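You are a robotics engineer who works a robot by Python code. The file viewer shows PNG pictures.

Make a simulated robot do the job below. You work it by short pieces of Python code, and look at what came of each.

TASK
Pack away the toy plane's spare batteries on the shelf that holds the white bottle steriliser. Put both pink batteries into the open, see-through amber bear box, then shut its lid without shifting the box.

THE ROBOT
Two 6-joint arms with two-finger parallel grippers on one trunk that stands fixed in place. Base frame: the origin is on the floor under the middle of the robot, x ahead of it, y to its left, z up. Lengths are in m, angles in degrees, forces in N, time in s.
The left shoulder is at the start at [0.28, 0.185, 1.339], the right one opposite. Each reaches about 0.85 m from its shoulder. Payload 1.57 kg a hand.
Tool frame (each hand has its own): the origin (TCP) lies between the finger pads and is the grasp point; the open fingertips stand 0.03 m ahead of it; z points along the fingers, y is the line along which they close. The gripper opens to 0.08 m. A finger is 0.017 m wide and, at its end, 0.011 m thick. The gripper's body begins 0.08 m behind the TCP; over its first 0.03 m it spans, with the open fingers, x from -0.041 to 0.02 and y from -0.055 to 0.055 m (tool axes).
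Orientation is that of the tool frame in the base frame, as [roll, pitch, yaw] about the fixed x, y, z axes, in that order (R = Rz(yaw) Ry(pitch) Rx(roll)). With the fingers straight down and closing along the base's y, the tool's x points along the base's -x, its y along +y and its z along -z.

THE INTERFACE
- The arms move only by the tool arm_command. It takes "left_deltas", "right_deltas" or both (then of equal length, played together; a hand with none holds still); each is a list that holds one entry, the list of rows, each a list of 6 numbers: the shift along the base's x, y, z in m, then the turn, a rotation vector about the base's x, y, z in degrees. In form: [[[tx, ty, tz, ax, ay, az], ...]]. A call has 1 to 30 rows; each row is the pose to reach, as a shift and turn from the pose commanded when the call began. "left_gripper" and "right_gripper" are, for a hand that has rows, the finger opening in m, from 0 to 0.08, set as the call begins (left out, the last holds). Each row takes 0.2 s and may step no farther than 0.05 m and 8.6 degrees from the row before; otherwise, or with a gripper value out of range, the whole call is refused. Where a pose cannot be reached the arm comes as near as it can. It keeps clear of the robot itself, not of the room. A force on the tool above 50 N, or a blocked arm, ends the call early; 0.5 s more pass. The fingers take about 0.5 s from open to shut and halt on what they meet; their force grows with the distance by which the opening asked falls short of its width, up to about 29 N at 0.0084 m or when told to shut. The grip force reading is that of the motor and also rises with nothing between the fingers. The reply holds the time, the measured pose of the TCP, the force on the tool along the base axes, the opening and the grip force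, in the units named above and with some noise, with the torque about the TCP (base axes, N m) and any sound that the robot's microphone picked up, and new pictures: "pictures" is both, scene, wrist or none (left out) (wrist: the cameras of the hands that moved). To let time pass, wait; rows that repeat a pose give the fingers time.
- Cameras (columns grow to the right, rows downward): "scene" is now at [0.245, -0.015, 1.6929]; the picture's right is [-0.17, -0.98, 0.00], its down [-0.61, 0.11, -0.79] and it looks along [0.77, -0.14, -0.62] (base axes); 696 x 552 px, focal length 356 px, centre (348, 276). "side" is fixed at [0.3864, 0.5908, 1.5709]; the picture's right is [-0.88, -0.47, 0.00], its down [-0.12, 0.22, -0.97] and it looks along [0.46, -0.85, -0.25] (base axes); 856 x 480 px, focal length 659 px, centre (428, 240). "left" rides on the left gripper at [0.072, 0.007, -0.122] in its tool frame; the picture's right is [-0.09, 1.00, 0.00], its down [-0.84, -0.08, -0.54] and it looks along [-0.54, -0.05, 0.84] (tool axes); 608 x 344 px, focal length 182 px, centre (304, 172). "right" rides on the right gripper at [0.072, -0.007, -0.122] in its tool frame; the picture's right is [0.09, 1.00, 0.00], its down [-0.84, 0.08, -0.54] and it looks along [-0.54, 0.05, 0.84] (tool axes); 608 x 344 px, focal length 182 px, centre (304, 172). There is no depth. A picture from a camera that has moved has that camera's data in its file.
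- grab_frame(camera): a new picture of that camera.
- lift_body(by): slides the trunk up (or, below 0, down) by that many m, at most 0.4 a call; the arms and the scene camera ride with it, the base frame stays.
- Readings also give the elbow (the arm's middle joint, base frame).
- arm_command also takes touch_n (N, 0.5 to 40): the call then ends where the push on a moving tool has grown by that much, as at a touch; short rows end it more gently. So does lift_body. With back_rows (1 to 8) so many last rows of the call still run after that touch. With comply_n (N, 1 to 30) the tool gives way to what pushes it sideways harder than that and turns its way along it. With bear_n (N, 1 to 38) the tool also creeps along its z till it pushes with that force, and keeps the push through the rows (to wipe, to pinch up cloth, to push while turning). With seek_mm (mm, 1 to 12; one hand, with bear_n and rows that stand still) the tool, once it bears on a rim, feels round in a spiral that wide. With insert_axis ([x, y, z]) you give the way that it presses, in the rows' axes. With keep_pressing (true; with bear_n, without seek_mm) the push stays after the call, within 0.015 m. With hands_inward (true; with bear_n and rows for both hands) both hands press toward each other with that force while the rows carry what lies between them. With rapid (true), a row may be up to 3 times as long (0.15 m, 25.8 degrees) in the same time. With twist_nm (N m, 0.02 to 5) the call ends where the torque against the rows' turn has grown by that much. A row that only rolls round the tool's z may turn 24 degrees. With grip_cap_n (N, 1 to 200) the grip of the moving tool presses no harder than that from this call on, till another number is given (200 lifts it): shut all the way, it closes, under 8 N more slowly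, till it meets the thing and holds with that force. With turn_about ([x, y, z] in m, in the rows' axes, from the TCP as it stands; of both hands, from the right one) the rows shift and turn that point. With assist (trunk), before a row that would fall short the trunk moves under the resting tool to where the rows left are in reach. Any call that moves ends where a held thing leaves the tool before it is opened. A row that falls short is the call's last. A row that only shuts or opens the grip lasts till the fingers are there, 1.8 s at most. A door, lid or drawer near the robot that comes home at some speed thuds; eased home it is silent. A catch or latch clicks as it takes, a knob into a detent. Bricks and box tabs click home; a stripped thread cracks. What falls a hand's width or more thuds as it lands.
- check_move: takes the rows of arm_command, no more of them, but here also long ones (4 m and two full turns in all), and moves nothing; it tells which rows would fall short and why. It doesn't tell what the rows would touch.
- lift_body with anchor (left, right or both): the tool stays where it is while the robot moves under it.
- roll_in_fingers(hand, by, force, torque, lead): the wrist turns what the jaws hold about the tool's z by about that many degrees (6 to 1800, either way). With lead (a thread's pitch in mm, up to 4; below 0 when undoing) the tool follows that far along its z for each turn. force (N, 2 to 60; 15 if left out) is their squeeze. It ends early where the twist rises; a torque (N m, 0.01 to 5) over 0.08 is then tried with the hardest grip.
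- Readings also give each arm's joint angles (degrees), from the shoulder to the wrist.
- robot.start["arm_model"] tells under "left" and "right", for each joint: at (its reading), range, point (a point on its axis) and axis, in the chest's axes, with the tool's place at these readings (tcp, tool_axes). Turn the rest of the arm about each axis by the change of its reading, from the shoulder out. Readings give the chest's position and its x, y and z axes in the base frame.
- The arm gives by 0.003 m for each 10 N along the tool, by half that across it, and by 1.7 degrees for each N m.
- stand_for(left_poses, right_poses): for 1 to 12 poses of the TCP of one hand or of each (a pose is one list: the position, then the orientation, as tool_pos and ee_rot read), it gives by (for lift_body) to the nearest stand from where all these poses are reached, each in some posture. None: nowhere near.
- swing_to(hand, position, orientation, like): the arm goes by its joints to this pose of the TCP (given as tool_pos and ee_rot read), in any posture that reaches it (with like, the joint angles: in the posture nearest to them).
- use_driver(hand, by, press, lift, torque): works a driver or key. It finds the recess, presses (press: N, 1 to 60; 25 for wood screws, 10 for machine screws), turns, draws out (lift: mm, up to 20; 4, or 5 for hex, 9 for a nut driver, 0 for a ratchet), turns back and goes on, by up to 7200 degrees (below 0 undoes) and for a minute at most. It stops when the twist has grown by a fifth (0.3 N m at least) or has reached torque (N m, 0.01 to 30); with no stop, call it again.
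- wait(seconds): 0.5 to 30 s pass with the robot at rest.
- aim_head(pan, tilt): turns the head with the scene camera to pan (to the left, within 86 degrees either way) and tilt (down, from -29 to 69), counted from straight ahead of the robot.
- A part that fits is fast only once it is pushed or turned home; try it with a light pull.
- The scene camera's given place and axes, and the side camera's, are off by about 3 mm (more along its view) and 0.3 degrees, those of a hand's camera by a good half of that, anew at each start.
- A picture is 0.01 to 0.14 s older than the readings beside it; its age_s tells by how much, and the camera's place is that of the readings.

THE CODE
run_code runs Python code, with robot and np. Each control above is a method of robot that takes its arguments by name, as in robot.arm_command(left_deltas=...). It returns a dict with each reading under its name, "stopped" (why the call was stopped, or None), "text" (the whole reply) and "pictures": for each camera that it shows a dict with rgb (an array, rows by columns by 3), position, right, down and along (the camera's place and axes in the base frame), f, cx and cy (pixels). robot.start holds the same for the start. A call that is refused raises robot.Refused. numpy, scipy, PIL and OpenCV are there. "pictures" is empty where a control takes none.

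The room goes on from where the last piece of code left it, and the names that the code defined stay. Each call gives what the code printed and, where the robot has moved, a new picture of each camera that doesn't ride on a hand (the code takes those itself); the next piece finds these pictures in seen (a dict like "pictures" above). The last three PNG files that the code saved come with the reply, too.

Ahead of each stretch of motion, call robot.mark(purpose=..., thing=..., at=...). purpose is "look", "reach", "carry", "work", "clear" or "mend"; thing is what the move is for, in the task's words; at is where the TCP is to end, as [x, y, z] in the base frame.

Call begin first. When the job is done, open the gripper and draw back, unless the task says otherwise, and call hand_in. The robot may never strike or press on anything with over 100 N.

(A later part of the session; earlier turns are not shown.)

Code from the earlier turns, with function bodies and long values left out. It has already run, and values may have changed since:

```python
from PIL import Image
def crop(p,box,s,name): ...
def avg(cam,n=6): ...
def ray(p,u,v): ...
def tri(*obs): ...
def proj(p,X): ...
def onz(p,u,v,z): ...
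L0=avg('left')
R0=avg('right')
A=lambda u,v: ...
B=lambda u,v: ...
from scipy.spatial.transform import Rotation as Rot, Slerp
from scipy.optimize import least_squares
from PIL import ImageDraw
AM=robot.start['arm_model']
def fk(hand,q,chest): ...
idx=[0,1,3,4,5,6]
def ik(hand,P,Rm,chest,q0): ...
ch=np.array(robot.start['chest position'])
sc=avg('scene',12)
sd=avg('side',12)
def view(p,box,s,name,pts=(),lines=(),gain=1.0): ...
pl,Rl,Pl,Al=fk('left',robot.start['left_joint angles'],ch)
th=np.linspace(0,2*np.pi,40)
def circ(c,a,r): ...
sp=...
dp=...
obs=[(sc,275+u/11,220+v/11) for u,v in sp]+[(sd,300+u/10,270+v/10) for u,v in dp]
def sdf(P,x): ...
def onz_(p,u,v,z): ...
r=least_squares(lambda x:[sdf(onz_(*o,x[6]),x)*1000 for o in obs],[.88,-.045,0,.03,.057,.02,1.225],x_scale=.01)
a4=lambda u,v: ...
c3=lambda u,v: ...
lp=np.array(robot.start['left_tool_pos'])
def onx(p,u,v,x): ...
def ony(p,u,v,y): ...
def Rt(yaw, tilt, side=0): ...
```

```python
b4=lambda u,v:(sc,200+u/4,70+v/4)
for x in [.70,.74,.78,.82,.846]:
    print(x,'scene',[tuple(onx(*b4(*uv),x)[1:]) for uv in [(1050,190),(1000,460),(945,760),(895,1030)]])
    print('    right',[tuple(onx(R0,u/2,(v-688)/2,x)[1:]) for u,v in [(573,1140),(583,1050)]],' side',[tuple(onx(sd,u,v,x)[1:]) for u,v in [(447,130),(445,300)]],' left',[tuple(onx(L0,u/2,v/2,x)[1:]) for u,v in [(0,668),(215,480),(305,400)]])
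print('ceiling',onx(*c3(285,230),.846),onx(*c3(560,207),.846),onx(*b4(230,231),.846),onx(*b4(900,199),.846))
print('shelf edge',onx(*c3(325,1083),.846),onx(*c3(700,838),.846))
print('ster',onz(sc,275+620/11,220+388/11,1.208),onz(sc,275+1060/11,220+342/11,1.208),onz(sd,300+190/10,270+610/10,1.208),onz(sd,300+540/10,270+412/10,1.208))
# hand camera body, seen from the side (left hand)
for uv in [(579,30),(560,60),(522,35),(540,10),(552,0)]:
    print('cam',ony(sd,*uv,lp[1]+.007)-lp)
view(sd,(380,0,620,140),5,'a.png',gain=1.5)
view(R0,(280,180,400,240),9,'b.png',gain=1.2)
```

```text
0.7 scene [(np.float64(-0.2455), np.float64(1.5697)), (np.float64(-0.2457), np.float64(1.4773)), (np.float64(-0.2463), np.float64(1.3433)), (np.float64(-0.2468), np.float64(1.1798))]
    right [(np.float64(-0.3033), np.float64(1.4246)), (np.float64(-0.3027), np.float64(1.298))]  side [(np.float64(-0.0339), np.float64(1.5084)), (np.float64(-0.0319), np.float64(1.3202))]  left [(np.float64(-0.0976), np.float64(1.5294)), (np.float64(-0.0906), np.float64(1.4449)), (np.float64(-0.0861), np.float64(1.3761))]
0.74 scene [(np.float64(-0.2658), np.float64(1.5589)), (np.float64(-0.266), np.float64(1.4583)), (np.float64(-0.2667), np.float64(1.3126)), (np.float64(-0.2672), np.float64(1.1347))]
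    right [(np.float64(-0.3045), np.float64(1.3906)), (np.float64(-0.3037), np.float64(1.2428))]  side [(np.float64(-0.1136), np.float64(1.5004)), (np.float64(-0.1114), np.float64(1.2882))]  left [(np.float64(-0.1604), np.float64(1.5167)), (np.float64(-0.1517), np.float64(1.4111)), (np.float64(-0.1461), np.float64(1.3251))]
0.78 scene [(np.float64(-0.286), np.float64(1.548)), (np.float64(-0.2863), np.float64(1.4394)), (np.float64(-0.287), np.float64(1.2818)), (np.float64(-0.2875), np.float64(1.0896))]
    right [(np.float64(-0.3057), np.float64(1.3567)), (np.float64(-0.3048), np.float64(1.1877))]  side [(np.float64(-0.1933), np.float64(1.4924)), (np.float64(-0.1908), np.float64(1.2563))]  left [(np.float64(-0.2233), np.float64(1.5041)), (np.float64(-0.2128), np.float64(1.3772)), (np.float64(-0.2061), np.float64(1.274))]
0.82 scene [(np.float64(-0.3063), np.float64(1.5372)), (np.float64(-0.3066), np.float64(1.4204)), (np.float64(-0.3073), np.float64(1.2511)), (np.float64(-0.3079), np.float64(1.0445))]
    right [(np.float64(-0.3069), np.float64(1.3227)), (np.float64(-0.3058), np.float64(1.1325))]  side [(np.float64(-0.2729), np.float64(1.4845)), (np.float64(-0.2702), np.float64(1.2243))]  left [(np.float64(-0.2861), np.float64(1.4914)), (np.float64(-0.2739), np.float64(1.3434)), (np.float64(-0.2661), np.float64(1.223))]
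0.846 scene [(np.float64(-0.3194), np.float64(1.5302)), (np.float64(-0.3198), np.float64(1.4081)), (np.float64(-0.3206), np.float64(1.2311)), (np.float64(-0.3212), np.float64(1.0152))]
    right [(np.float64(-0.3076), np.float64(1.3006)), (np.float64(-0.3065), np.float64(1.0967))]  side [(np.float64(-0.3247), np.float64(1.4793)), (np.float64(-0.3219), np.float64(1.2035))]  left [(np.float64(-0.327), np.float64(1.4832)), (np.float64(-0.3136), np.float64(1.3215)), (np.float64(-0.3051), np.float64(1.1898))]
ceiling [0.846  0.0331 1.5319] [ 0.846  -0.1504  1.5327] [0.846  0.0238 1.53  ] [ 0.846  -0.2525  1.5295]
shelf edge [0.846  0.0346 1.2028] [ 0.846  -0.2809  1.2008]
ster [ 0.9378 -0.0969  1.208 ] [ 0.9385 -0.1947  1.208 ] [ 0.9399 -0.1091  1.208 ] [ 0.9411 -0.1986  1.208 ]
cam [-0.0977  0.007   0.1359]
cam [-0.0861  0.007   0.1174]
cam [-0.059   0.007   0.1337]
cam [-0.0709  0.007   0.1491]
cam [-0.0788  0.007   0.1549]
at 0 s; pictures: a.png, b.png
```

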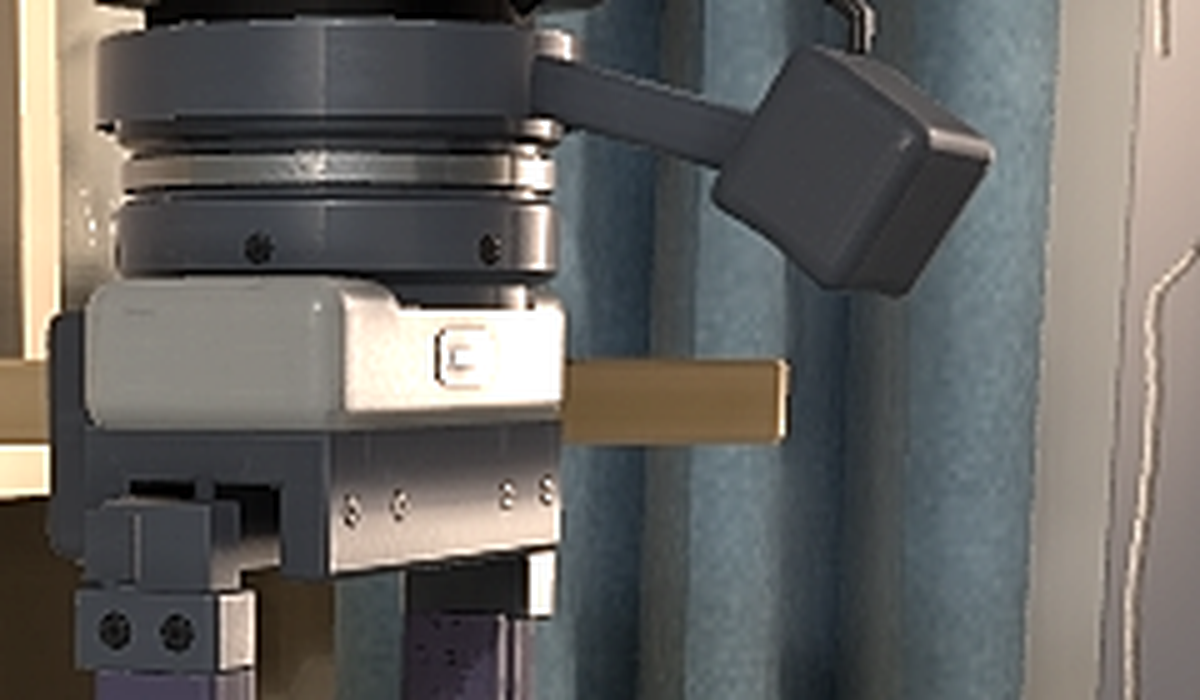

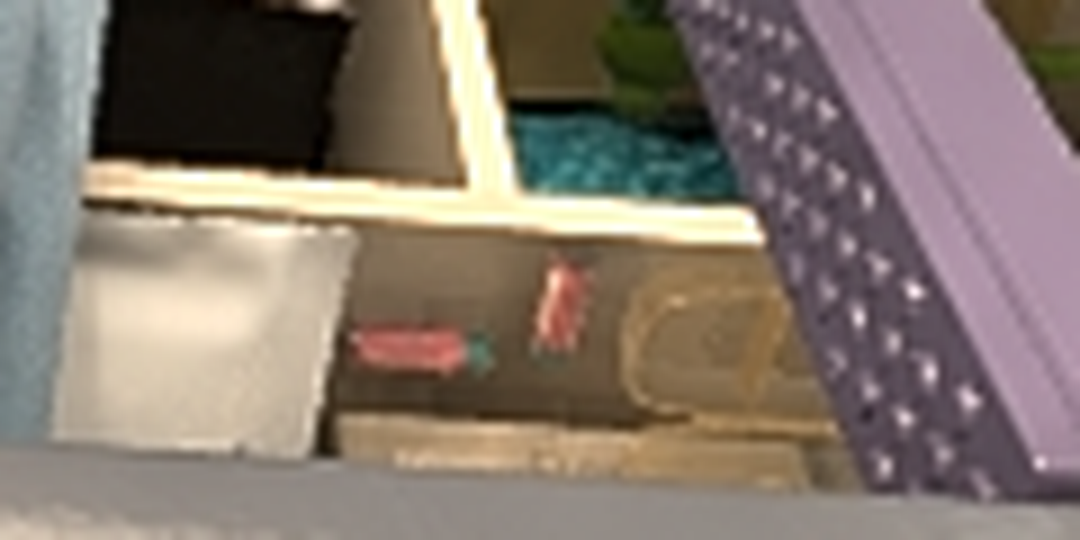

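```python
np.set_printoptions(suppress=True,precision=4,linewidth=170)
def boxpts(x,y,z,n=5):
    return np.array(np.meshgrid(np.linspace(*x,n),np.linspace(*y,n),np.linspace(*z,n))).reshape(3,-1).T
def cyl(a,b,r,n=6):
    return np.vstack([circ(a+(b-a)*t,b-a,r) for t in np.linspace(0,1,n)])
def parts(q,c,w):
    P,R,pts,ax=fk('right',q,c);T=lambda X:X@R.T+P;z=R[:,2]
    return {'finger':T(np.vstack([boxpts((-.0085,.0085),(s*w/2,s*(w/2+.011)),zz,6) for s in(1,-1) for zz in[(-.08,0),(0,.03)]])),
     'body':T(boxpts((-.041,.02),(-.041,.041),(-.118,-.08),7)),'cam':T(boxpts((.06,.098),(-.022,.008),(-.152,-.115))),
     'flange':cyl(P-z*.118,P-z*.195,.04),'wrist':cyl(pts[5]-ax[5]*.037,pts[5]+ax[5]*.037,.035),
     'fore':cyl(pts[5]+(pts[4]-pts[5])*.15,pts[4]+(pts[4]-pts[5])*.4,.043,25)}
def sb(X,lo,hi):
    lo,hi=np.array(lo),np.array(hi);q=np.abs(X-(lo+hi)/2)-(hi-lo)/2;return np.linalg.norm(np.maximum(q,0),axis=1)+np.minimum(q.max(1),0)
def sseg(X,a,b,r):
    a,b=np.array(a),np.array(b);t=np.clip((X-a)@(b-a)/((b-a)@(b-a)),0,1);return np.linalg.norm(X-a-np.outer(t,b-a),axis=1)-r
ENV={'shelf':lambda X:sb(X,[.846,-.5,1.184],[1.2,.3,1.203]),'ceil':lambda X:sb(X,[.846,-.5,1.53],[1.2,.3,1.55]),'div':lambda X:sb(X,[.846,.023,1.2],[1.2,.042,1.53]),
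 'ster':lambda X:sb(X,[.939,-.2,1.2],[1.2,-.01,1.52]),'curt':lambda X:np.minimum(sb(X,[.68,-.5,0],[.84,-.303,2.5]),sb(X,[0,-.5,0],[.7,-.37,2.5])),
 'stick':lambda X:sseg(X,[.629,-.102,1.56],[.86,.048,1.56],.012),'lid':lambda X:sb(X,[.907,-.101,1.225],[.92,.012,1.302])}
def clear(tip,Rm,dz,w=.026,q0=[0,50,0,50,0,70,0],skip=(),n=4):
    c=ch+[0,0,dz];q,e=ik('right',np.array(tip)-Rm[:,2]*.03,Rm,c,q0);ps=parts(q,c,w)
    o=sorted([(round(float(f(X).min())*1000),a+'-'+b) for a,X in ps.items() for b,f in ENV.items() if a+'-'+b not in skip])
    return q,e,o[:n]
for dz in [-.04,-.06,-.08]:
    print(dz)
    for n,tip,Rm in [('pick',[.898,-.173,1.207],Rt(85,9,-7)),('up',[.885,-.16,1.237],Rt(87,17,-10)),('mid',[.88,-.09,1.237],Rt(89,22,-9)),('over',[.878,-.02,1.237],Rt(90,20,-7)),('over',[.878,-.02,1.237],Rt(90,15,-7)),('place',[.878,-.02,1.209],Rt(90,10,-6))]:
        q,e,o=clear(tip,Rm,dz,skip=['finger-shelf','finger-lid']);print('  ',n,q.round(0),round(e,2),o)
for dz in [-.15,-.18]:
    print(dz)
    for n,tip,Rm in [('b1',[.875,-.125,1.207],Rt(0,25)),('boxup',[.877,-.072,1.24],Rt(0,25)),('lid',[.927,-.045,1.28],Rt(0,32)),('lidup',[.92,-.045,1.305],Rt(0,38))]:
        q,e,o=clear(tip,Rm,dz,skip=['finger-shelf','finger-lid']);print('  ',n,q.round(0),round(e,2),o)
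```

```text
-0.04
   pick [  2.  56.   0.  41.   9.  76. -90.] 0.0 [(12, 'body-ster'), (17, 'finger-ster'), (21, 'cam-curt'), (21, 'flange-ster')]
   up [  5.  48.   0.  52.  18.  71. -98.] 0.0 [(4, 'cam-curt'), (9, 'wrist-ceil'), (25, 'wrist-curt'), (29, 'fore-ceil')]
   mid [ -0.  48.   0.  53.  23.  71. -97.] 0.0 [(13, 'wrist-ceil'), (28, 'fore-ceil'), (34, 'body-ster'), (35, 'finger-ster')]
   over [ -8.  52.   0.  44.  20.  75. -87.] 0.0 [(10, 'wrist-ceil'), (14, 'fore-stick'), (23, 'fore-ceil'), (32, 'body-ster')]
   over [-10.  53.   0.  41.  14.  76. -83.] 0.0 [(6, 'wrist-ceil'), (10, 'fore-stick'), (22, 'fore-ceil'), (32, 'body-div')]
   place [-12.  56.   0.  40.   9.  76. -80.] 0.0 [(16, 'body-lid'), (21, 'fore-stick'), (22, 'body-div'), (29, 'flange-div')]
-0.06
   pick [  2.  56.   0.  36.   9.  80. -89.] 0.0 [(12, 'body-ster'), (17, 'finger-ster'), (21, 'cam-curt'), (21, 'flange-ster')]
   up [  5.  48.   0.  48.  18.  75. -97.] 0.0 [(4, 'cam-curt'), (9, 'wrist-ceil'), (25, 'wrist-curt'), (30, 'finger-ster')]
   mid [ -0.  48.   0.  49.  23.  74. -95.] 0.0 [(13, 'wrist-ceil'), (31, 'fore-ceil'), (34, 'body-ster'), (35, 'finger-ster')]
   over [ -8.  53.   0.  40.  19.  78. -86.] 0.0 [(10, 'wrist-ceil'), (26, 'fore-ceil'), (29, 'fore-stick'), (32, 'body-ster')]
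   over [-10.  54.   0.  36.  14.  81. -82.] 0.0 [(6, 'wrist-ceil'), (26, 'fore-ceil'), (27, 'fore-stick'), (32, 'body-div')]
   place [-12.  56.   0.  36.   9.  80. -79.] 0.0 [(16, 'body-lid'), (22, 'body-div'), (29, 'flange-div'), (31, 'body-ster')]
-0.08
   pick [  2.  57.   0.  30.   9.  86. -88.] 0.0 [(12, 'body-ster'), (17, 'finger-ster'), (21, 'cam-curt'), (21, 'flange-ster')]
   up [  5.  48.   0.  44.  18.  79. -95.] 0.0 [(4, 'cam-curt'), (9, 'wrist-ceil'), (25, 'wrist-curt'), (30, 'finger-ster')]
   mid [ -0.  48.   0.  45.  22.  78. -94.] 0.0 [(13, 'wrist-ceil'), (34, 'body-ster'), (35, 'finger-ster'), (35, 'fore-ceil')]
   over [ -8.  54.   0.  34.  19.  83. -84.] 0.0 [(10, 'wrist-ceil'), (31, 'fore-ceil'), (32, 'body-ster'), (35, 'finger-div')]
   over [-10.  56.   0.  28.  14.  86. -81.] 0.0 [(6, 'wrist-ceil'), (31, 'fore-ceil'), (32, 'body-div'), (33, 'body-ster')]
   place [-12.  58.   0.  29.   9.  85. -79.] 0.0 [(16, 'body-lid'), (22, 'body-div'), (29, 'flange-div'), (31, 'body-ster')]
-0.15
   b1 [-7. 31.  0. 69. -4. 55.  8.] 0.0 [(47, 'body-lid'), (49, 'fore-stick'), (56, 'finger-ster'), (73, 'body-ster')]
   boxup [-13.  33.   0.  58.  -6.  64.  15.] 0.0 [(30, 'fore-stick'), (47, 'wrist-stick'), (54, 'body-div'), (54, 'finger-ster')]
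   lid [-15.  44.   0.  34.  -9.  71.  16.] 0.0 [(5, 'finger-ster'), (20, 'wrist-ceil'), (22, 'fore-stick'), (23, 'wrist-stick')]
   lidup [-16.  35.   0.  49. -11.  60.  19.] 0.0 [(5, 'fore-stick'), (12, 'finger-ster'), (12, 'wrist-stick'), (27, 'body-div')]
-0.18
   b1 [-7. 31.  0. 64. -3. 61.  8.] 0.0 [(47, 'body-lid'), (56, 'finger-ster'), (63, 'fore-stick'), (73, 'body-ster')]
   boxup [-13.  35.   0.  50.  -6.  71.  14.] 0.0 [(44, 'fore-stick'), (47, 'wrist-stick'), (54, 'body-div'), (54, 'finger-ster')]
   lid [-15.  52.   0.  13.  -8.  84.  14.] 0.33 [(6, 'finger-ster'), (24, 'wrist-stick'), (26, 'wrist-ceil'), (28, 'body-div')]
   lidup [-16.  38.   0.  37. -11.  69.  17.] 0.0 [(10, 'fore-stick'), (12, 'finger-ster'), (12, 'wrist-stick'), (27, 'body-div')]
at 0 s; pictures: none, as the robot has not moved
```

```python
from scipy.interpolate import PchipInterpolator
def plan(wps,v=.03,wdeg=6,nmin=3):
    # wps: rows [tipx,tipy,tipz,yaw,tilt,side]; smooth path, eased at both ends
    W=np.array(wps,float);d=np.maximum(np.linalg.norm(np.diff(W[:,:3],axis=0),axis=1)/v,np.linalg.norm(np.diff(W[:,3:],axis=0),axis=1)/wdeg)+1e-6
    s=np.r_[0,np.cumsum(d)];f=PchipInterpolator(s,W);n=int(min(30,max(nmin,np.ceil(s[-1]*1.25))))
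    u=(np.arange(n)+.5)/n;sp=np.minimum(1,np.minimum(u,1-u)/.22+.15);t=np.cumsum(sp)/sp.sum()
    return f(t*s[-1])
def pose(w):
    Rm=Rt(*w[3:]);return np.array(w[:3])-Rm[:,2]*.03,Rm
def audit(rows,dz,w=.026,skip=('finger-shelf','finger-lid'),q0=None,every=1):
    q=np.array(q0 if q0 is not None else last['right_joint angles'])
    for i,r in enumerate(rows):
        q,e,o=clear(r[:3],Rt(*r[3:]),dz,w,q,skip,3)
        if i%every==0 or i==len(rows)-1: print(r.round(3),q.round(0),round(e,2),o)
def deltas(rows):
    P0,R0_=pose(cmd);out=[]
    for r in rows:
        P,Rm=pose(r);out.append([float(x) for x in np.r_[P-P0,Rot.from_matrix(Rm@R0_.T).as_rotvec(degrees=True)]])
    return out
def meas(r):
    Rm=Rot.from_euler('xyz',r['right_ee_rot'],degrees=True).as_matrix();return np.array(r['right_tool_pos'])+.03*Rm[:,2],Rm
def ang(Rm):
    a=Rot.from_matrix(Rm@np.diag([-1.,1,-1])).as_euler('ZXY',degrees=True);return np.array([a[0],-a[2],a[1]])
def show(r):
    t,Rm=meas(r);print('stop',r['stopped'],'| tip',t,'ang',ang(Rm).round(1),'F',r['right_force'],'w',r['right_width'],r['right_finger_force'],'q',r['right_joint angles'],'chest',r['chest position'],[l for l in r['text'].split('\n') if 'sound' in l.lower() or 'click' in l.lower()])
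def go(rows,grip=None,**kw):
    global cmd,last
    if grip is not None: kw['right_gripper']=grip
    last=robot.arm_command(right_deltas=[deltas(rows)],**kw);cmd=np.array(rows[-1],float);show(last);return last
last=robot.start
cmd=np.array([.5318,-.289,1.5066-.03-.06,0,0,0])
rows=plan([cmd,[.57,-.235,1.32,20,3,-4],[.66,-.165,1.25,52,6,-9],[.77,-.145,1.236,78,8,-11],[.868,-.158,1.232,85,8,-10]],v=.034,wdeg=6.5)
audit(rows,-.06)
```

```text
[ 0.534 -0.285  1.409  1.345  0.235 -0.295] [ 21.  -9.   0.  96.  -0.  93. -23.] 0.0 [(39, 'wrist-curt'), (44, 'body-curt'), (46, 'flange-curt')]
[ 0.538 -0.278  1.394  3.869  0.666 -0.839] [ 19. -10.   0.  99.  -1.  90. -23.] 0.0 [(49, 'wrist-curt'), (51, 'body-curt'), (54, 'flange-curt')]
[ 0.545 -0.267  1.373  7.611  1.276 -1.622] [ 16. -10.   0. 104.  -1.  85. -24.] 0.0 [(62, 'body-curt'), (64, 'wrist-curt'), (67, 'flange-curt')]
[ 0.554 -0.254  1.348 12.631  2.034 -2.627] [ 13. -10.   0. 108.  -2.  79. -25.] 0.0 [(76, 'body-curt'), (79, 'cam-curt'), (82, 'flange-curt')]
[ 0.566 -0.24   1.326 18.062  2.764 -3.651] [  9.  -9.   0. 112.  -2.  73. -27.] 0.0 [(82, 'body-curt'), (85, 'cam-curt'), (92, 'wrist-stick')]
[ 0.578 -0.226  1.309 23.639  3.414 -4.651] [  6.  -8.   0. 114.  -3.  68. -29.] 0.0 [(73, 'wrist-stick'), (84, 'body-curt'), (85, 'flange-stick')]
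[ 0.593 -0.211  1.292 29.383  4.009 -5.673] [  3.  -6.   0. 116.  -3.  64. -31.] 0.0 [(55, 'wrist-stick'), (75, 'flange-stick'), (90, 'fore-stick')]
[ 0.608 -0.197  1.278 35.244  4.563 -6.677] [ -0.  -4.   0. 117.  -3.  60. -34.] 0.0 [(40, 'wrist-stick'), (70, 'flange-stick'), (74, 'fore-stick')]
[ 0.625 -0.183  1.265 41.171  5.086 -7.615] [ -2.  -1.   0. 116.  -3.  56. -38.] 0.0 [(30, 'wrist-stick'), (59, 'fore-stick'), (70, 'flange-stick')]
[ 0.644 -0.172  1.255 47.109  5.589 -8.439] [ -4.   2.   0. 115.  -3.  53. -42.] 0.0 [(25, 'wrist-stick'), (44, 'fore-stick'), (74, 'flange-stick')]
[ 0.663 -0.164  1.249 53.025  6.087 -9.104] [ -4.   5.   0. 113.  -2.  51. -48.] 0.0 [(24, 'wrist-stick'), (33, 'fore-stick'), (79, 'flange-stick')]
[ 0.685 -0.157  1.245 59.531  6.662 -9.727] [ -4.   8.   0. 110.   0.  50. -56.] 0.0 [(26, 'wrist-stick'), (28, 'fore-stick'), (71, 'cam-curt')]
[  0.71   -0.152   1.241  66.309   7.255 -10.313] [ -3.  12.   0. 106.   2.  50. -65.] 0.0 [(26, 'fore-stick'), (34, 'wrist-stick'), (50, 'cam-curt')]
[  0.736  -0.147   1.239  72.49    7.741 -10.766] [ -3.  16.   0. 100.   5.  51. -73.] 0.0 [(25, 'fore-stick'), (43, 'cam-curt'), (47, 'wrist-stick')]
[  0.764  -0.145   1.236  77.205   7.99  -10.991] [ -2.  21.   0.  94.   6.  53. -79.] 0.0 [(24, 'fore-stick'), (41, 'cam-curt'), (62, 'wrist-stick')]
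[  0.792  -0.146   1.235  80.315   8.    -10.943] [ -2.  26.   0.  86.   7.  56. -83.] 0.0 [(25, 'fore-stick'), (38, 'cam-curt'), (79, 'wrist-stick')]
[  0.821  -0.149   1.233  82.766   8.    -10.715] [ -1.  32.   0.  77.   7.  60. -86.] 0.0 [(29, 'fore-stick'), (34, 'cam-curt'), (53, 'wrist-ceil')]
[  0.843  -0.153   1.233  84.152   8.    -10.421] [ -0.  37.   0.  68.   8.  64. -87.] 0.0 [(29, 'cam-curt'), (33, 'wrist-ceil'), (34, 'fore-stick')]
[  0.859  -0.156   1.232  84.784   8.    -10.161] [  0.  40.   0.  62.   8.  67. -88.] 0.0 [(21, 'wrist-ceil'), (26, 'cam-curt'), (38, 'fore-stick')]
[  0.868  -0.158   1.232  85.      8.    -10.   ] [  0.  43.   0.  57.   8.  69. -88.] 0.0 [(16, 'wrist-ceil'), (25, 'cam-curt'), (42, 'fore-stick')]
at 0 s; pictures: none, as the robot has not moved
```

```python
robot.mark(purpose='reach',thing='far pink battery',at=[.895,-.177,1.236])
last=robot.lift_body(by=-.06);show(last)
t,Rm=meas(last);cmd=np.r_[t,0,0,0]
rows=plan([cmd,[.565,-.25,1.32,18,3,-4],[.655,-.195,1.245,48,6,-8],[.77,-.158,1.229,76,8,-11],[.872,-.163,1.228,85,8,-10]],v=.034,wdeg=6.5)
audit(rows,-.06,every=2)
mn=min(clear(r[:3],Rt(*r[3:]),-.06)[2][0][0] for r in rows);print(mn)
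if mn>10:
    go(rows,.027)
    H=avg('right',4);sd1=avg('side',4);sc1=avg('scene',4)
    view(H,(0,0,608,344),2,'a.png')
    view(sd1,(280,60,620,380),3.5,'b.png',pts=[meas(last)[0]],gain=1.3)
```

```text
stop None | tip [ 0.5319 -0.2904  1.4169] ang [-0. -0.  0.] F [0.3, 0.7, -0.4] w 0.0797 0.1 q [22.6, -8.6, 0.0, 93.1, 0.0, 95.4, -22.6] chest [0.2808, -0.0003, 1.2785] []
[ 0.534 -0.287  1.408  1.251  0.248 -0.331] [ 22.  -9.   0.  95.  -0.  93. -23.] 0.0 [(37, 'wrist-curt'), (42, 'body-curt'), (44, 'flange-curt')]
[ 0.543 -0.273  1.372  7.143  1.343 -1.79 ] [ 18. -10.   0. 104.  -1.  84. -25.] 0.0 [(56, 'body-curt'), (58, 'wrist-curt'), (61, 'flange-curt')]
[ 0.563 -0.252  1.323 17.18   2.892 -3.857] [ 11. -10.   0. 113.  -2.  72. -28.] 0.0 [(75, 'cam-curt'), (79, 'body-curt'), (86, 'flange-curt')]
[ 0.592 -0.229  1.286 28.396  4.201 -5.582] [  6.  -6.   0. 117.  -2.  62. -34.] 0.0 [(74, 'wrist-stick'), (78, 'body-curt'), (82, 'cam-curt')]
[ 0.629 -0.208  1.256 40.24   5.335 -7.08 ] [  3.   0.   0. 117.  -2.  54. -42.] 0.0 [(55, 'wrist-stick'), (70, 'fore-stick'), (79, 'body-curt')]
[ 0.669 -0.188  1.241 52.187  6.355 -8.515] [  0.   6.   0. 113.  -0.  50. -53.] 0.0 [(47, 'wrist-stick'), (51, 'fore-stick'), (75, 'body-curt')]
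[  0.715  -0.169   1.233  65.156   7.432 -10.13 ] [ -1.  13.   0. 106.   3.  49. -67.] 0.0 [(33, 'cam-curt'), (40, 'fore-stick'), (52, 'wrist-stick')]
[  0.767  -0.158   1.229  75.609   7.998 -10.997] [ -1.  22.   0.  94.   6.  52. -79.] 0.0 [(29, 'cam-curt'), (33, 'fore-stick'), (76, 'wrist-stick')]
[  0.824  -0.159   1.228  81.912   8.    -10.727] [  0.  33.   0.  77.   8.  59. -86.] 0.0 [(24, 'cam-curt'), (36, 'fore-stick'), (52, 'wrist-ceil')]
[  0.863  -0.162   1.228  84.587   8.    -10.17 ] [  1.  41.   0.  61.   8.  67. -88.] 0.0 [(20, 'cam-curt'), (22, 'wrist-ceil'), (43, 'fore-stick')]
[  0.872  -0.163   1.228  85.      8.    -10.   ] [  1.  44.   0.  56.   8.  70. -89.] 0.0 [(18, 'wrist-ceil'), (20, 'cam-curt'), (43, 'finger-ster')]
18
stop None | tip [ 0.8711 -0.1625  1.225 ] ang [ 85.1   7.8 -10.1] F [0.1, 0.4, -0.5] w 0.0269 0.0 q [0.8, 43.2, 0.0, 57.4, 7.6, 68.9, -88.7] chest [0.2809, -0.0003, 1.2786] []
at 6 s; pictures: scene, side, a.png, b.png
```

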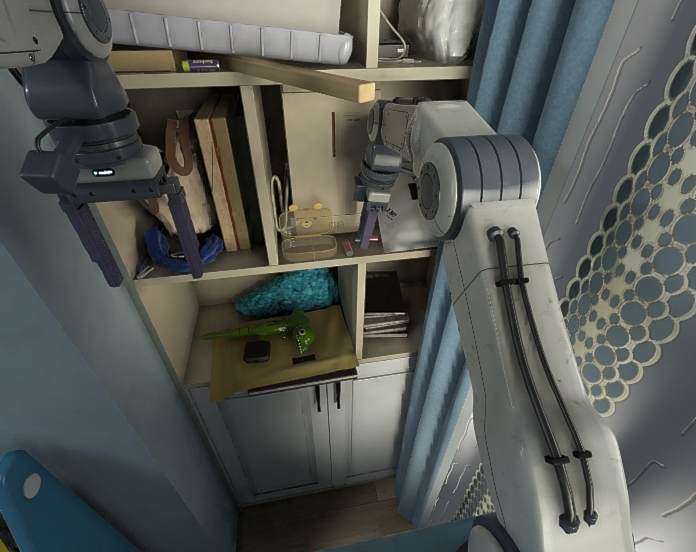

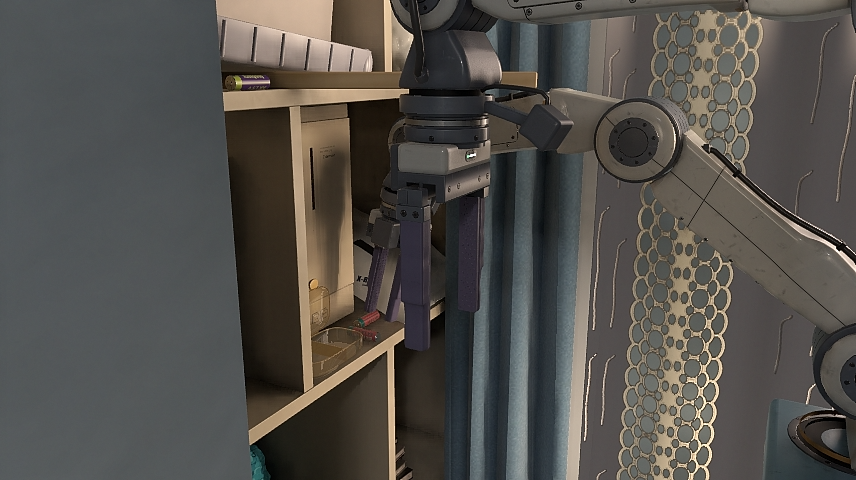

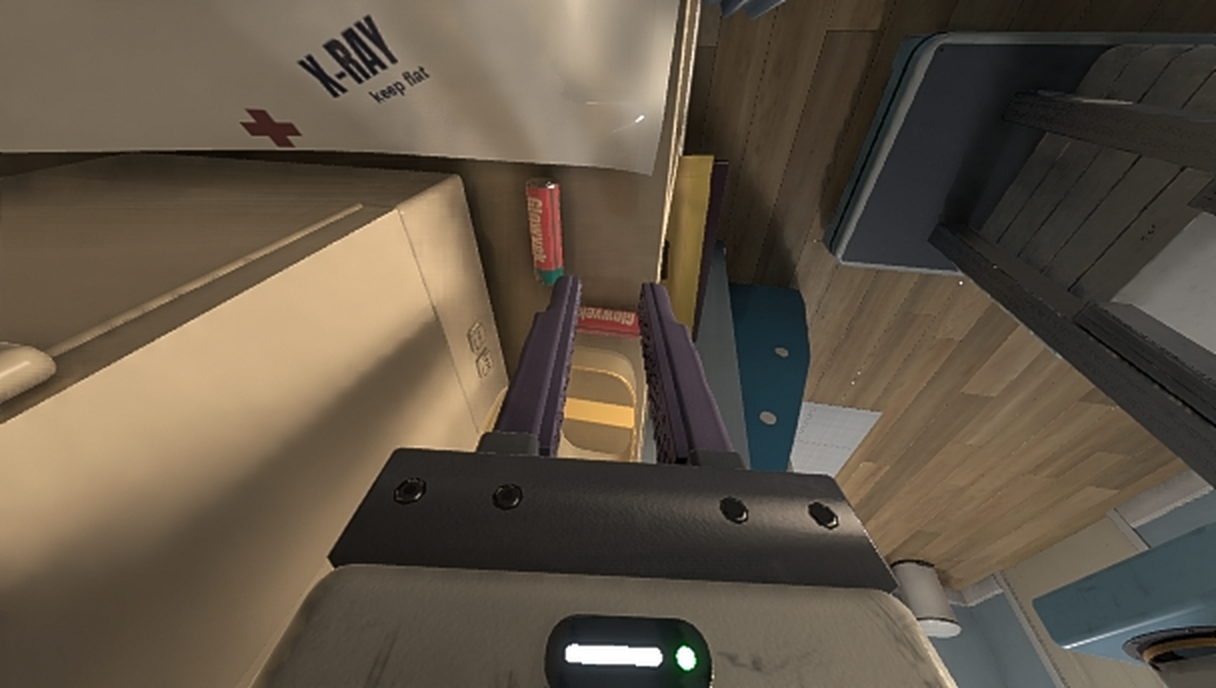

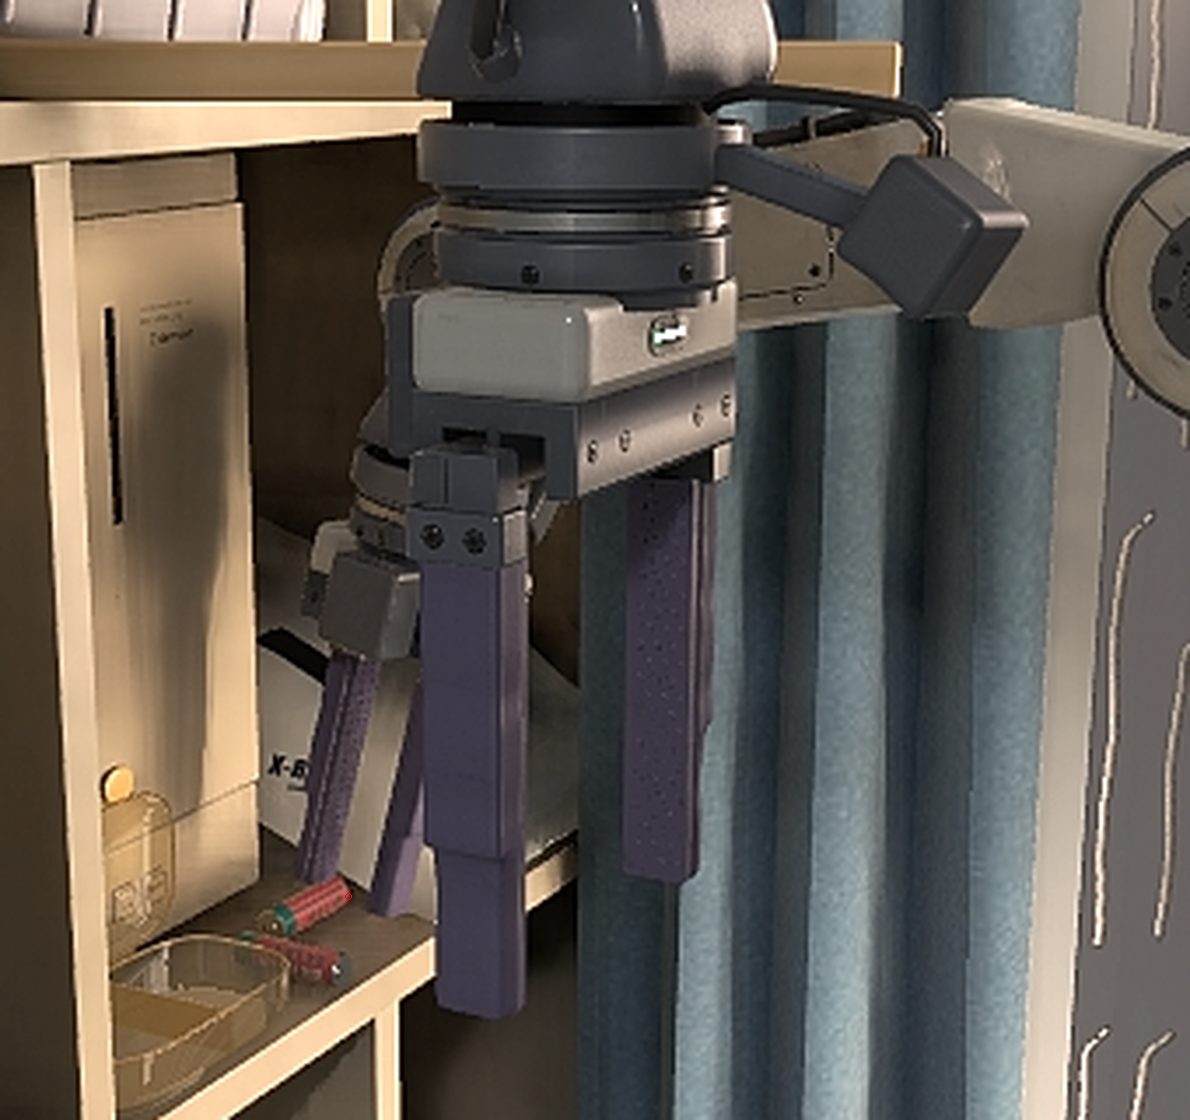

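```python
def fingers(r):
    t,Rm=meas(r);w=r['right_width'];out=[]
    for s in(1,-1):
        out.append([t+Rm@np.array(p) for p in[(.0085,s*w/2,-.03),(.0085,s*w/2,0),(.0085,s*(w/2+.011),0),(-.0085,s*(w/2+.011),0),(-.0085,s*w/2,0),(.0085,s*w/2,0)]])
    return out
def rim(c=(.8784,-.0446),z=1.225,hx=.03,hy=.0563,r=.02):
    P=[]
    for k,(sx,sy) in enumerate([(1,1),(-1,1),(-1,-1),(1,-1)]):
        for a in np.linspace(k*90,k*90+90,8): P.append([c[0]+sx*(hx-r)+r*np.cos(np.radians(a)),c[1]+sy*(hy-r)+r*np.sin(np.radians(a)),z])
    return P+[P[0]]
def bat(a,b):
    a,b=np.array(a),np.array(b);return [circ(a,b-a,.0071),circ(b,b-a,.0071),[a,b]]
b2=bat([.9006,-.1485,1.2105],[.8962,-.1982,1.2105]);b1=bat([.8502,-.125,1.2105],[.8992,-.125,1.2105])
view(H,(220,70,360,240),7,'a.png',lines=fingers(last)+b1+b2+[rim()],gain=1.3)
view(sd1,(305,280,415,385),10,'b.png',lines=fingers(last)+b1+b2+[rim()],gain=1.4)
q=last['right_joint angles'];c=np.array(last['chest position']);P_,R_,pts,ax=fk('right',q,c);print(P_,last['right_tool_pos'],pts[5])
view(sc1,(330,70,480,170),7,'c.png',lines=[circ(pts[5]+s*ax[5]*.037,ax[5],.035) for s in(1,-1)]+[circ(pts[4],ax[4],.043)],gain=1.4)
print(onz(H,654/2,175/2,1.2036),onz(H,459/2,176/2,1.208))
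print(tri((H,654/2,175/2),A(735,448),B(745,498)),tri((H,459/2,176/2),A(672,305),B(443,430)))
```

```text
[ 0.8662 -0.1657  1.2559] [0.8656, -0.1661, 1.2543] [ 0.8245 -0.1928  1.4753]
[ 0.8552 -0.2091  1.2036] [ 0.9411 -0.2048  1.208 ]
(array([ 0.8556, -0.2053,  1.1999]), [0.0027, 0.0038, 0.0023]) (array([ 0.9441, -0.2011,  1.2045]), [0.0026, 0.0033, 0.0015])
at 6 s; pictures: a.png, b.png, c.png
```

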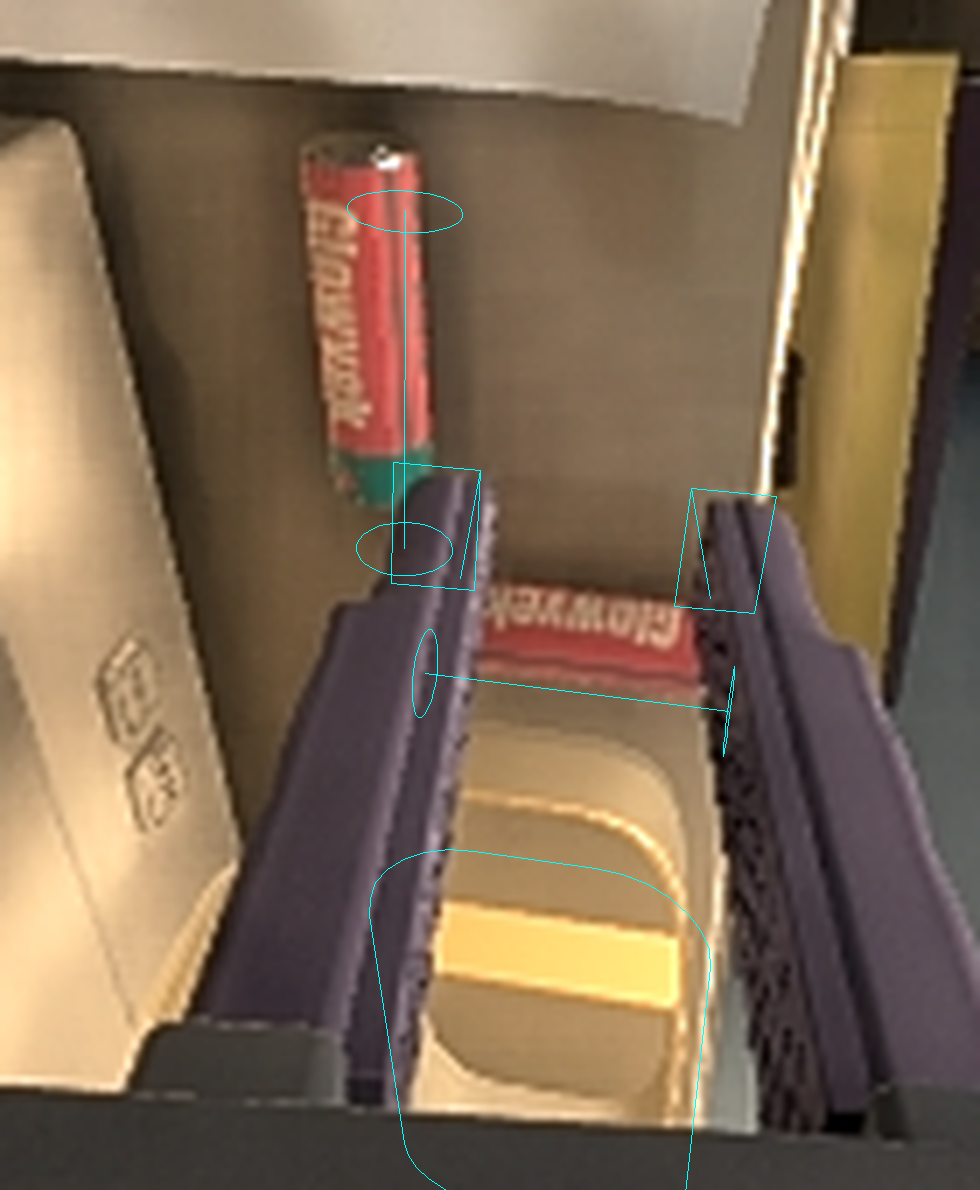

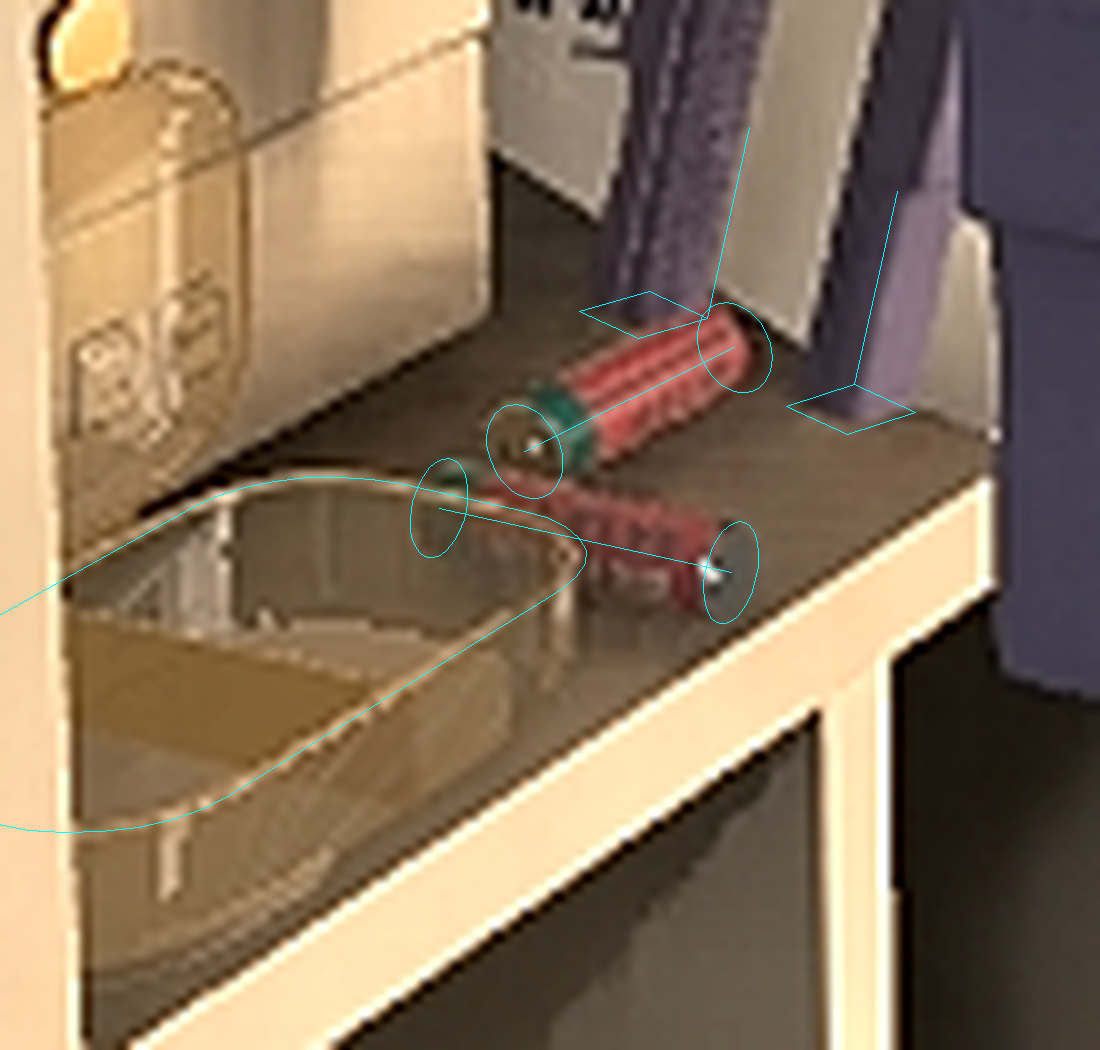

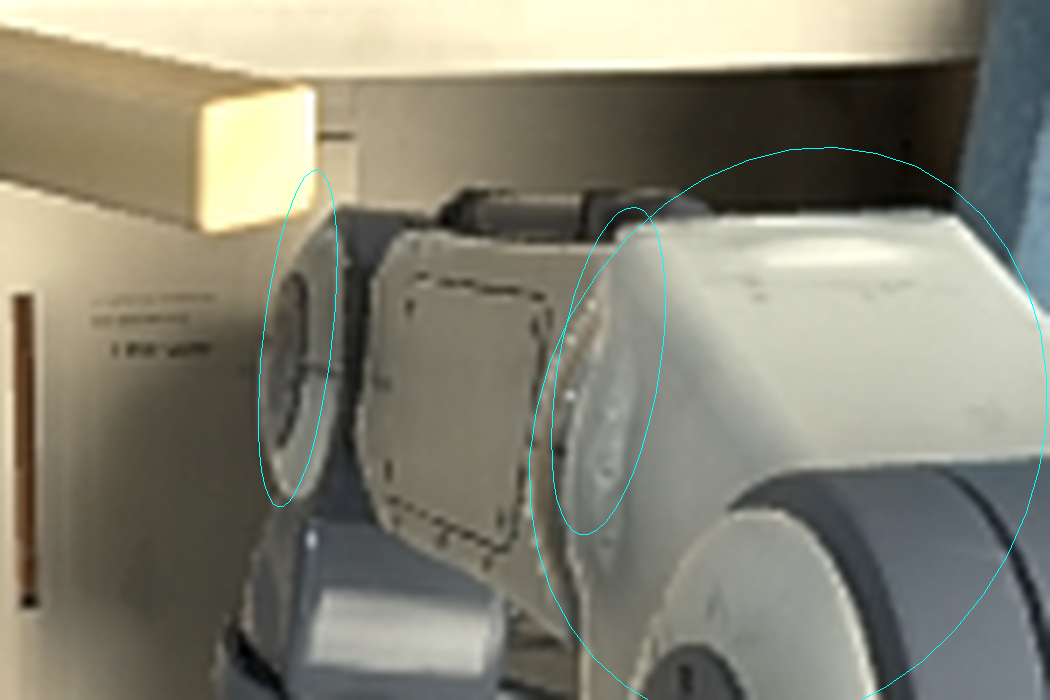

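```python
H=avg('right',8);sd1=avg('side',8);sc1=avg('scene',8);r1=last
view(sc1,(330,190,400,265),14,'a.png',lines=fingers(last)+b2,gain=1.4)
view(H,(240,75,350,175),10,'b.png',gain=1.4)
view(H,(150,160,460,300),4,'c.png',gain=1.8)
t,Rm=meas(last);print('cam in tool',Rm.T@(H['position']-np.array(last['right_tool_pos'])),Rm.T@H['along'],Rm.T@H['right'])
```

```text
cam in tool [ 0.0711 -0.0059 -0.122 ] [-0.5407  0.0517  0.8397] [ 0.0927  0.9957 -0.0016]
at 6 s; pictures: a.png, b.png, c.png
```

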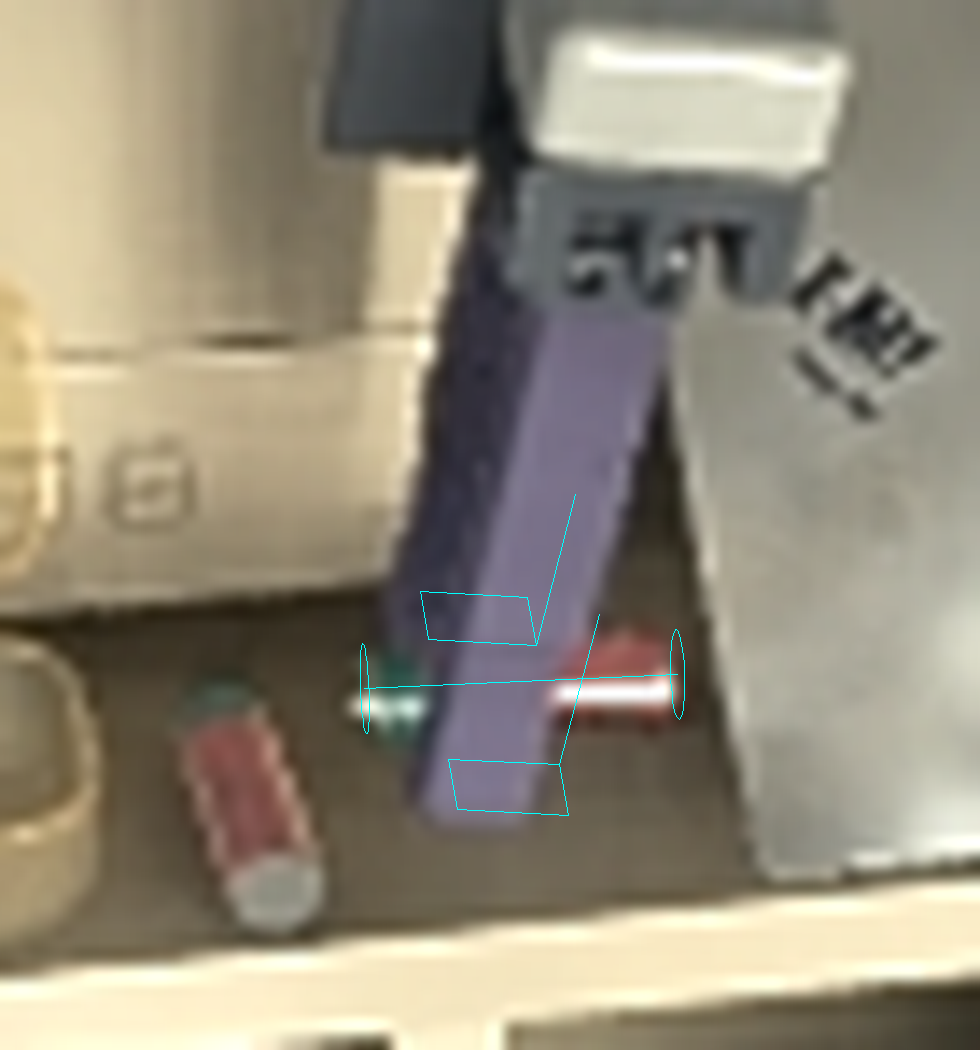

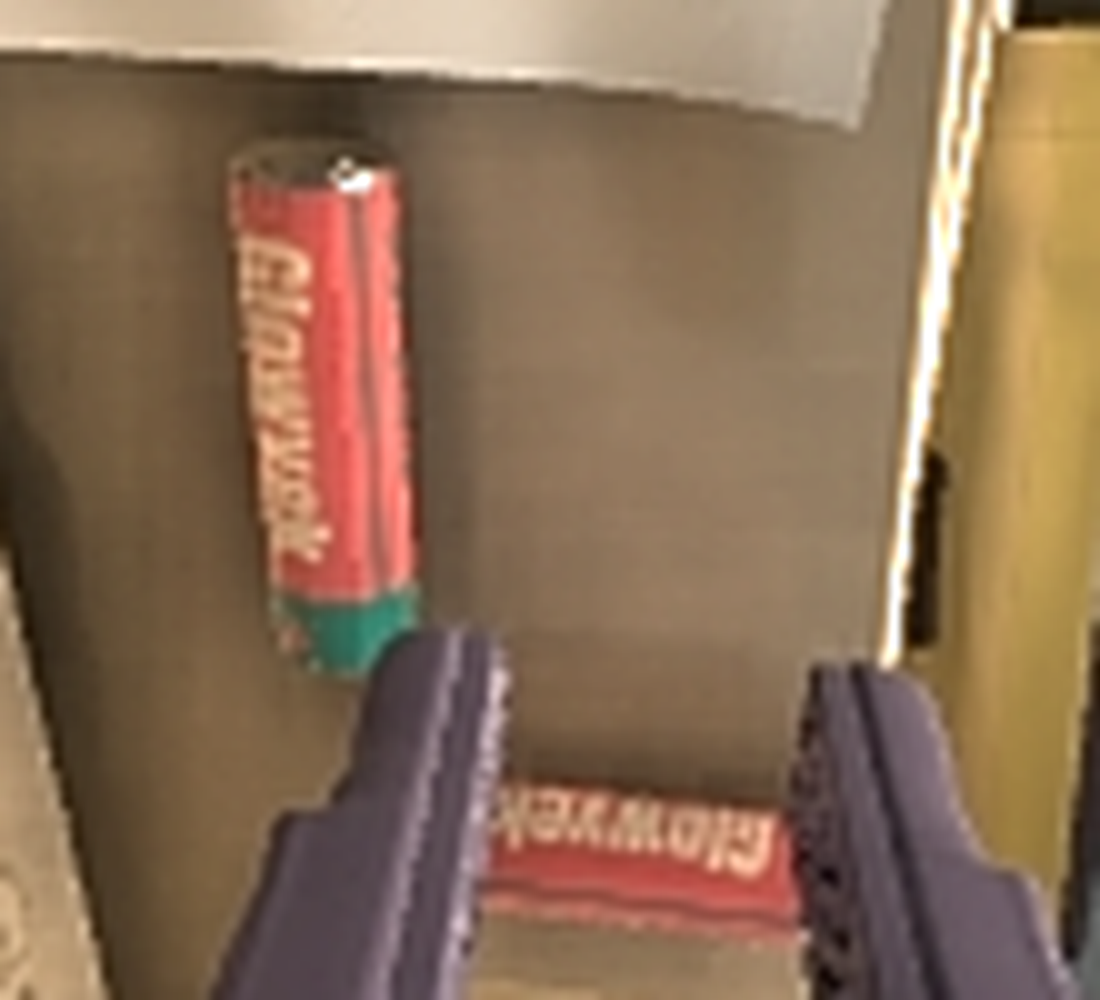

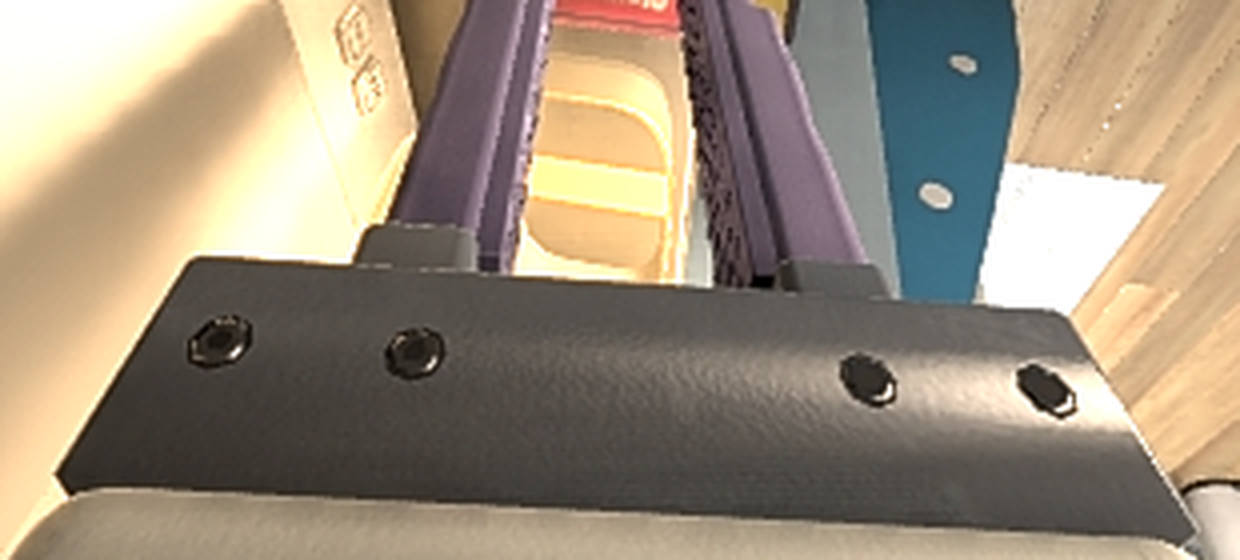

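```python
t,Rm=meas(r1);P=np.array(r1['right_tool_pos'])
def tool_hit(p,u,v,x):
    o,d=ray(p,u,v);o=Rm.T@(o-P);d=Rm.T@d;return o+d*(x-o[0])/d[0]
for uv in [(190,258),(1068,312),(220,341),(1046,391),(415,352),(868,380)]: print(tool_hit(H,150+uv[0]/4,160+uv[1]/4,.02))
for uv in [(492,635),(820,663)]: print(tool_hit(H,240+uv[0]/10,75+uv[1]/10,.008))
for uv in [(500,265),(760,280)]: print(tool_hit(H,150+uv[0]/4,160+uv[1]/4,.008))
```

```text
[ 0.02   -0.037  -0.0802]
[ 0.02    0.0395 -0.0803]
[ 0.02   -0.0312 -0.0877]
[ 0.02    0.0334 -0.0881]
[ 0.02   -0.0165 -0.0877]
[ 0.02    0.0189 -0.088 ]
[ 0.008  -0.0128  0.0284]
[0.008  0.0163 0.0285]
[ 0.008  -0.0125 -0.0688]
[ 0.008   0.016  -0.0687]
at 6 s; pictures: none, as the robot has not moved
```

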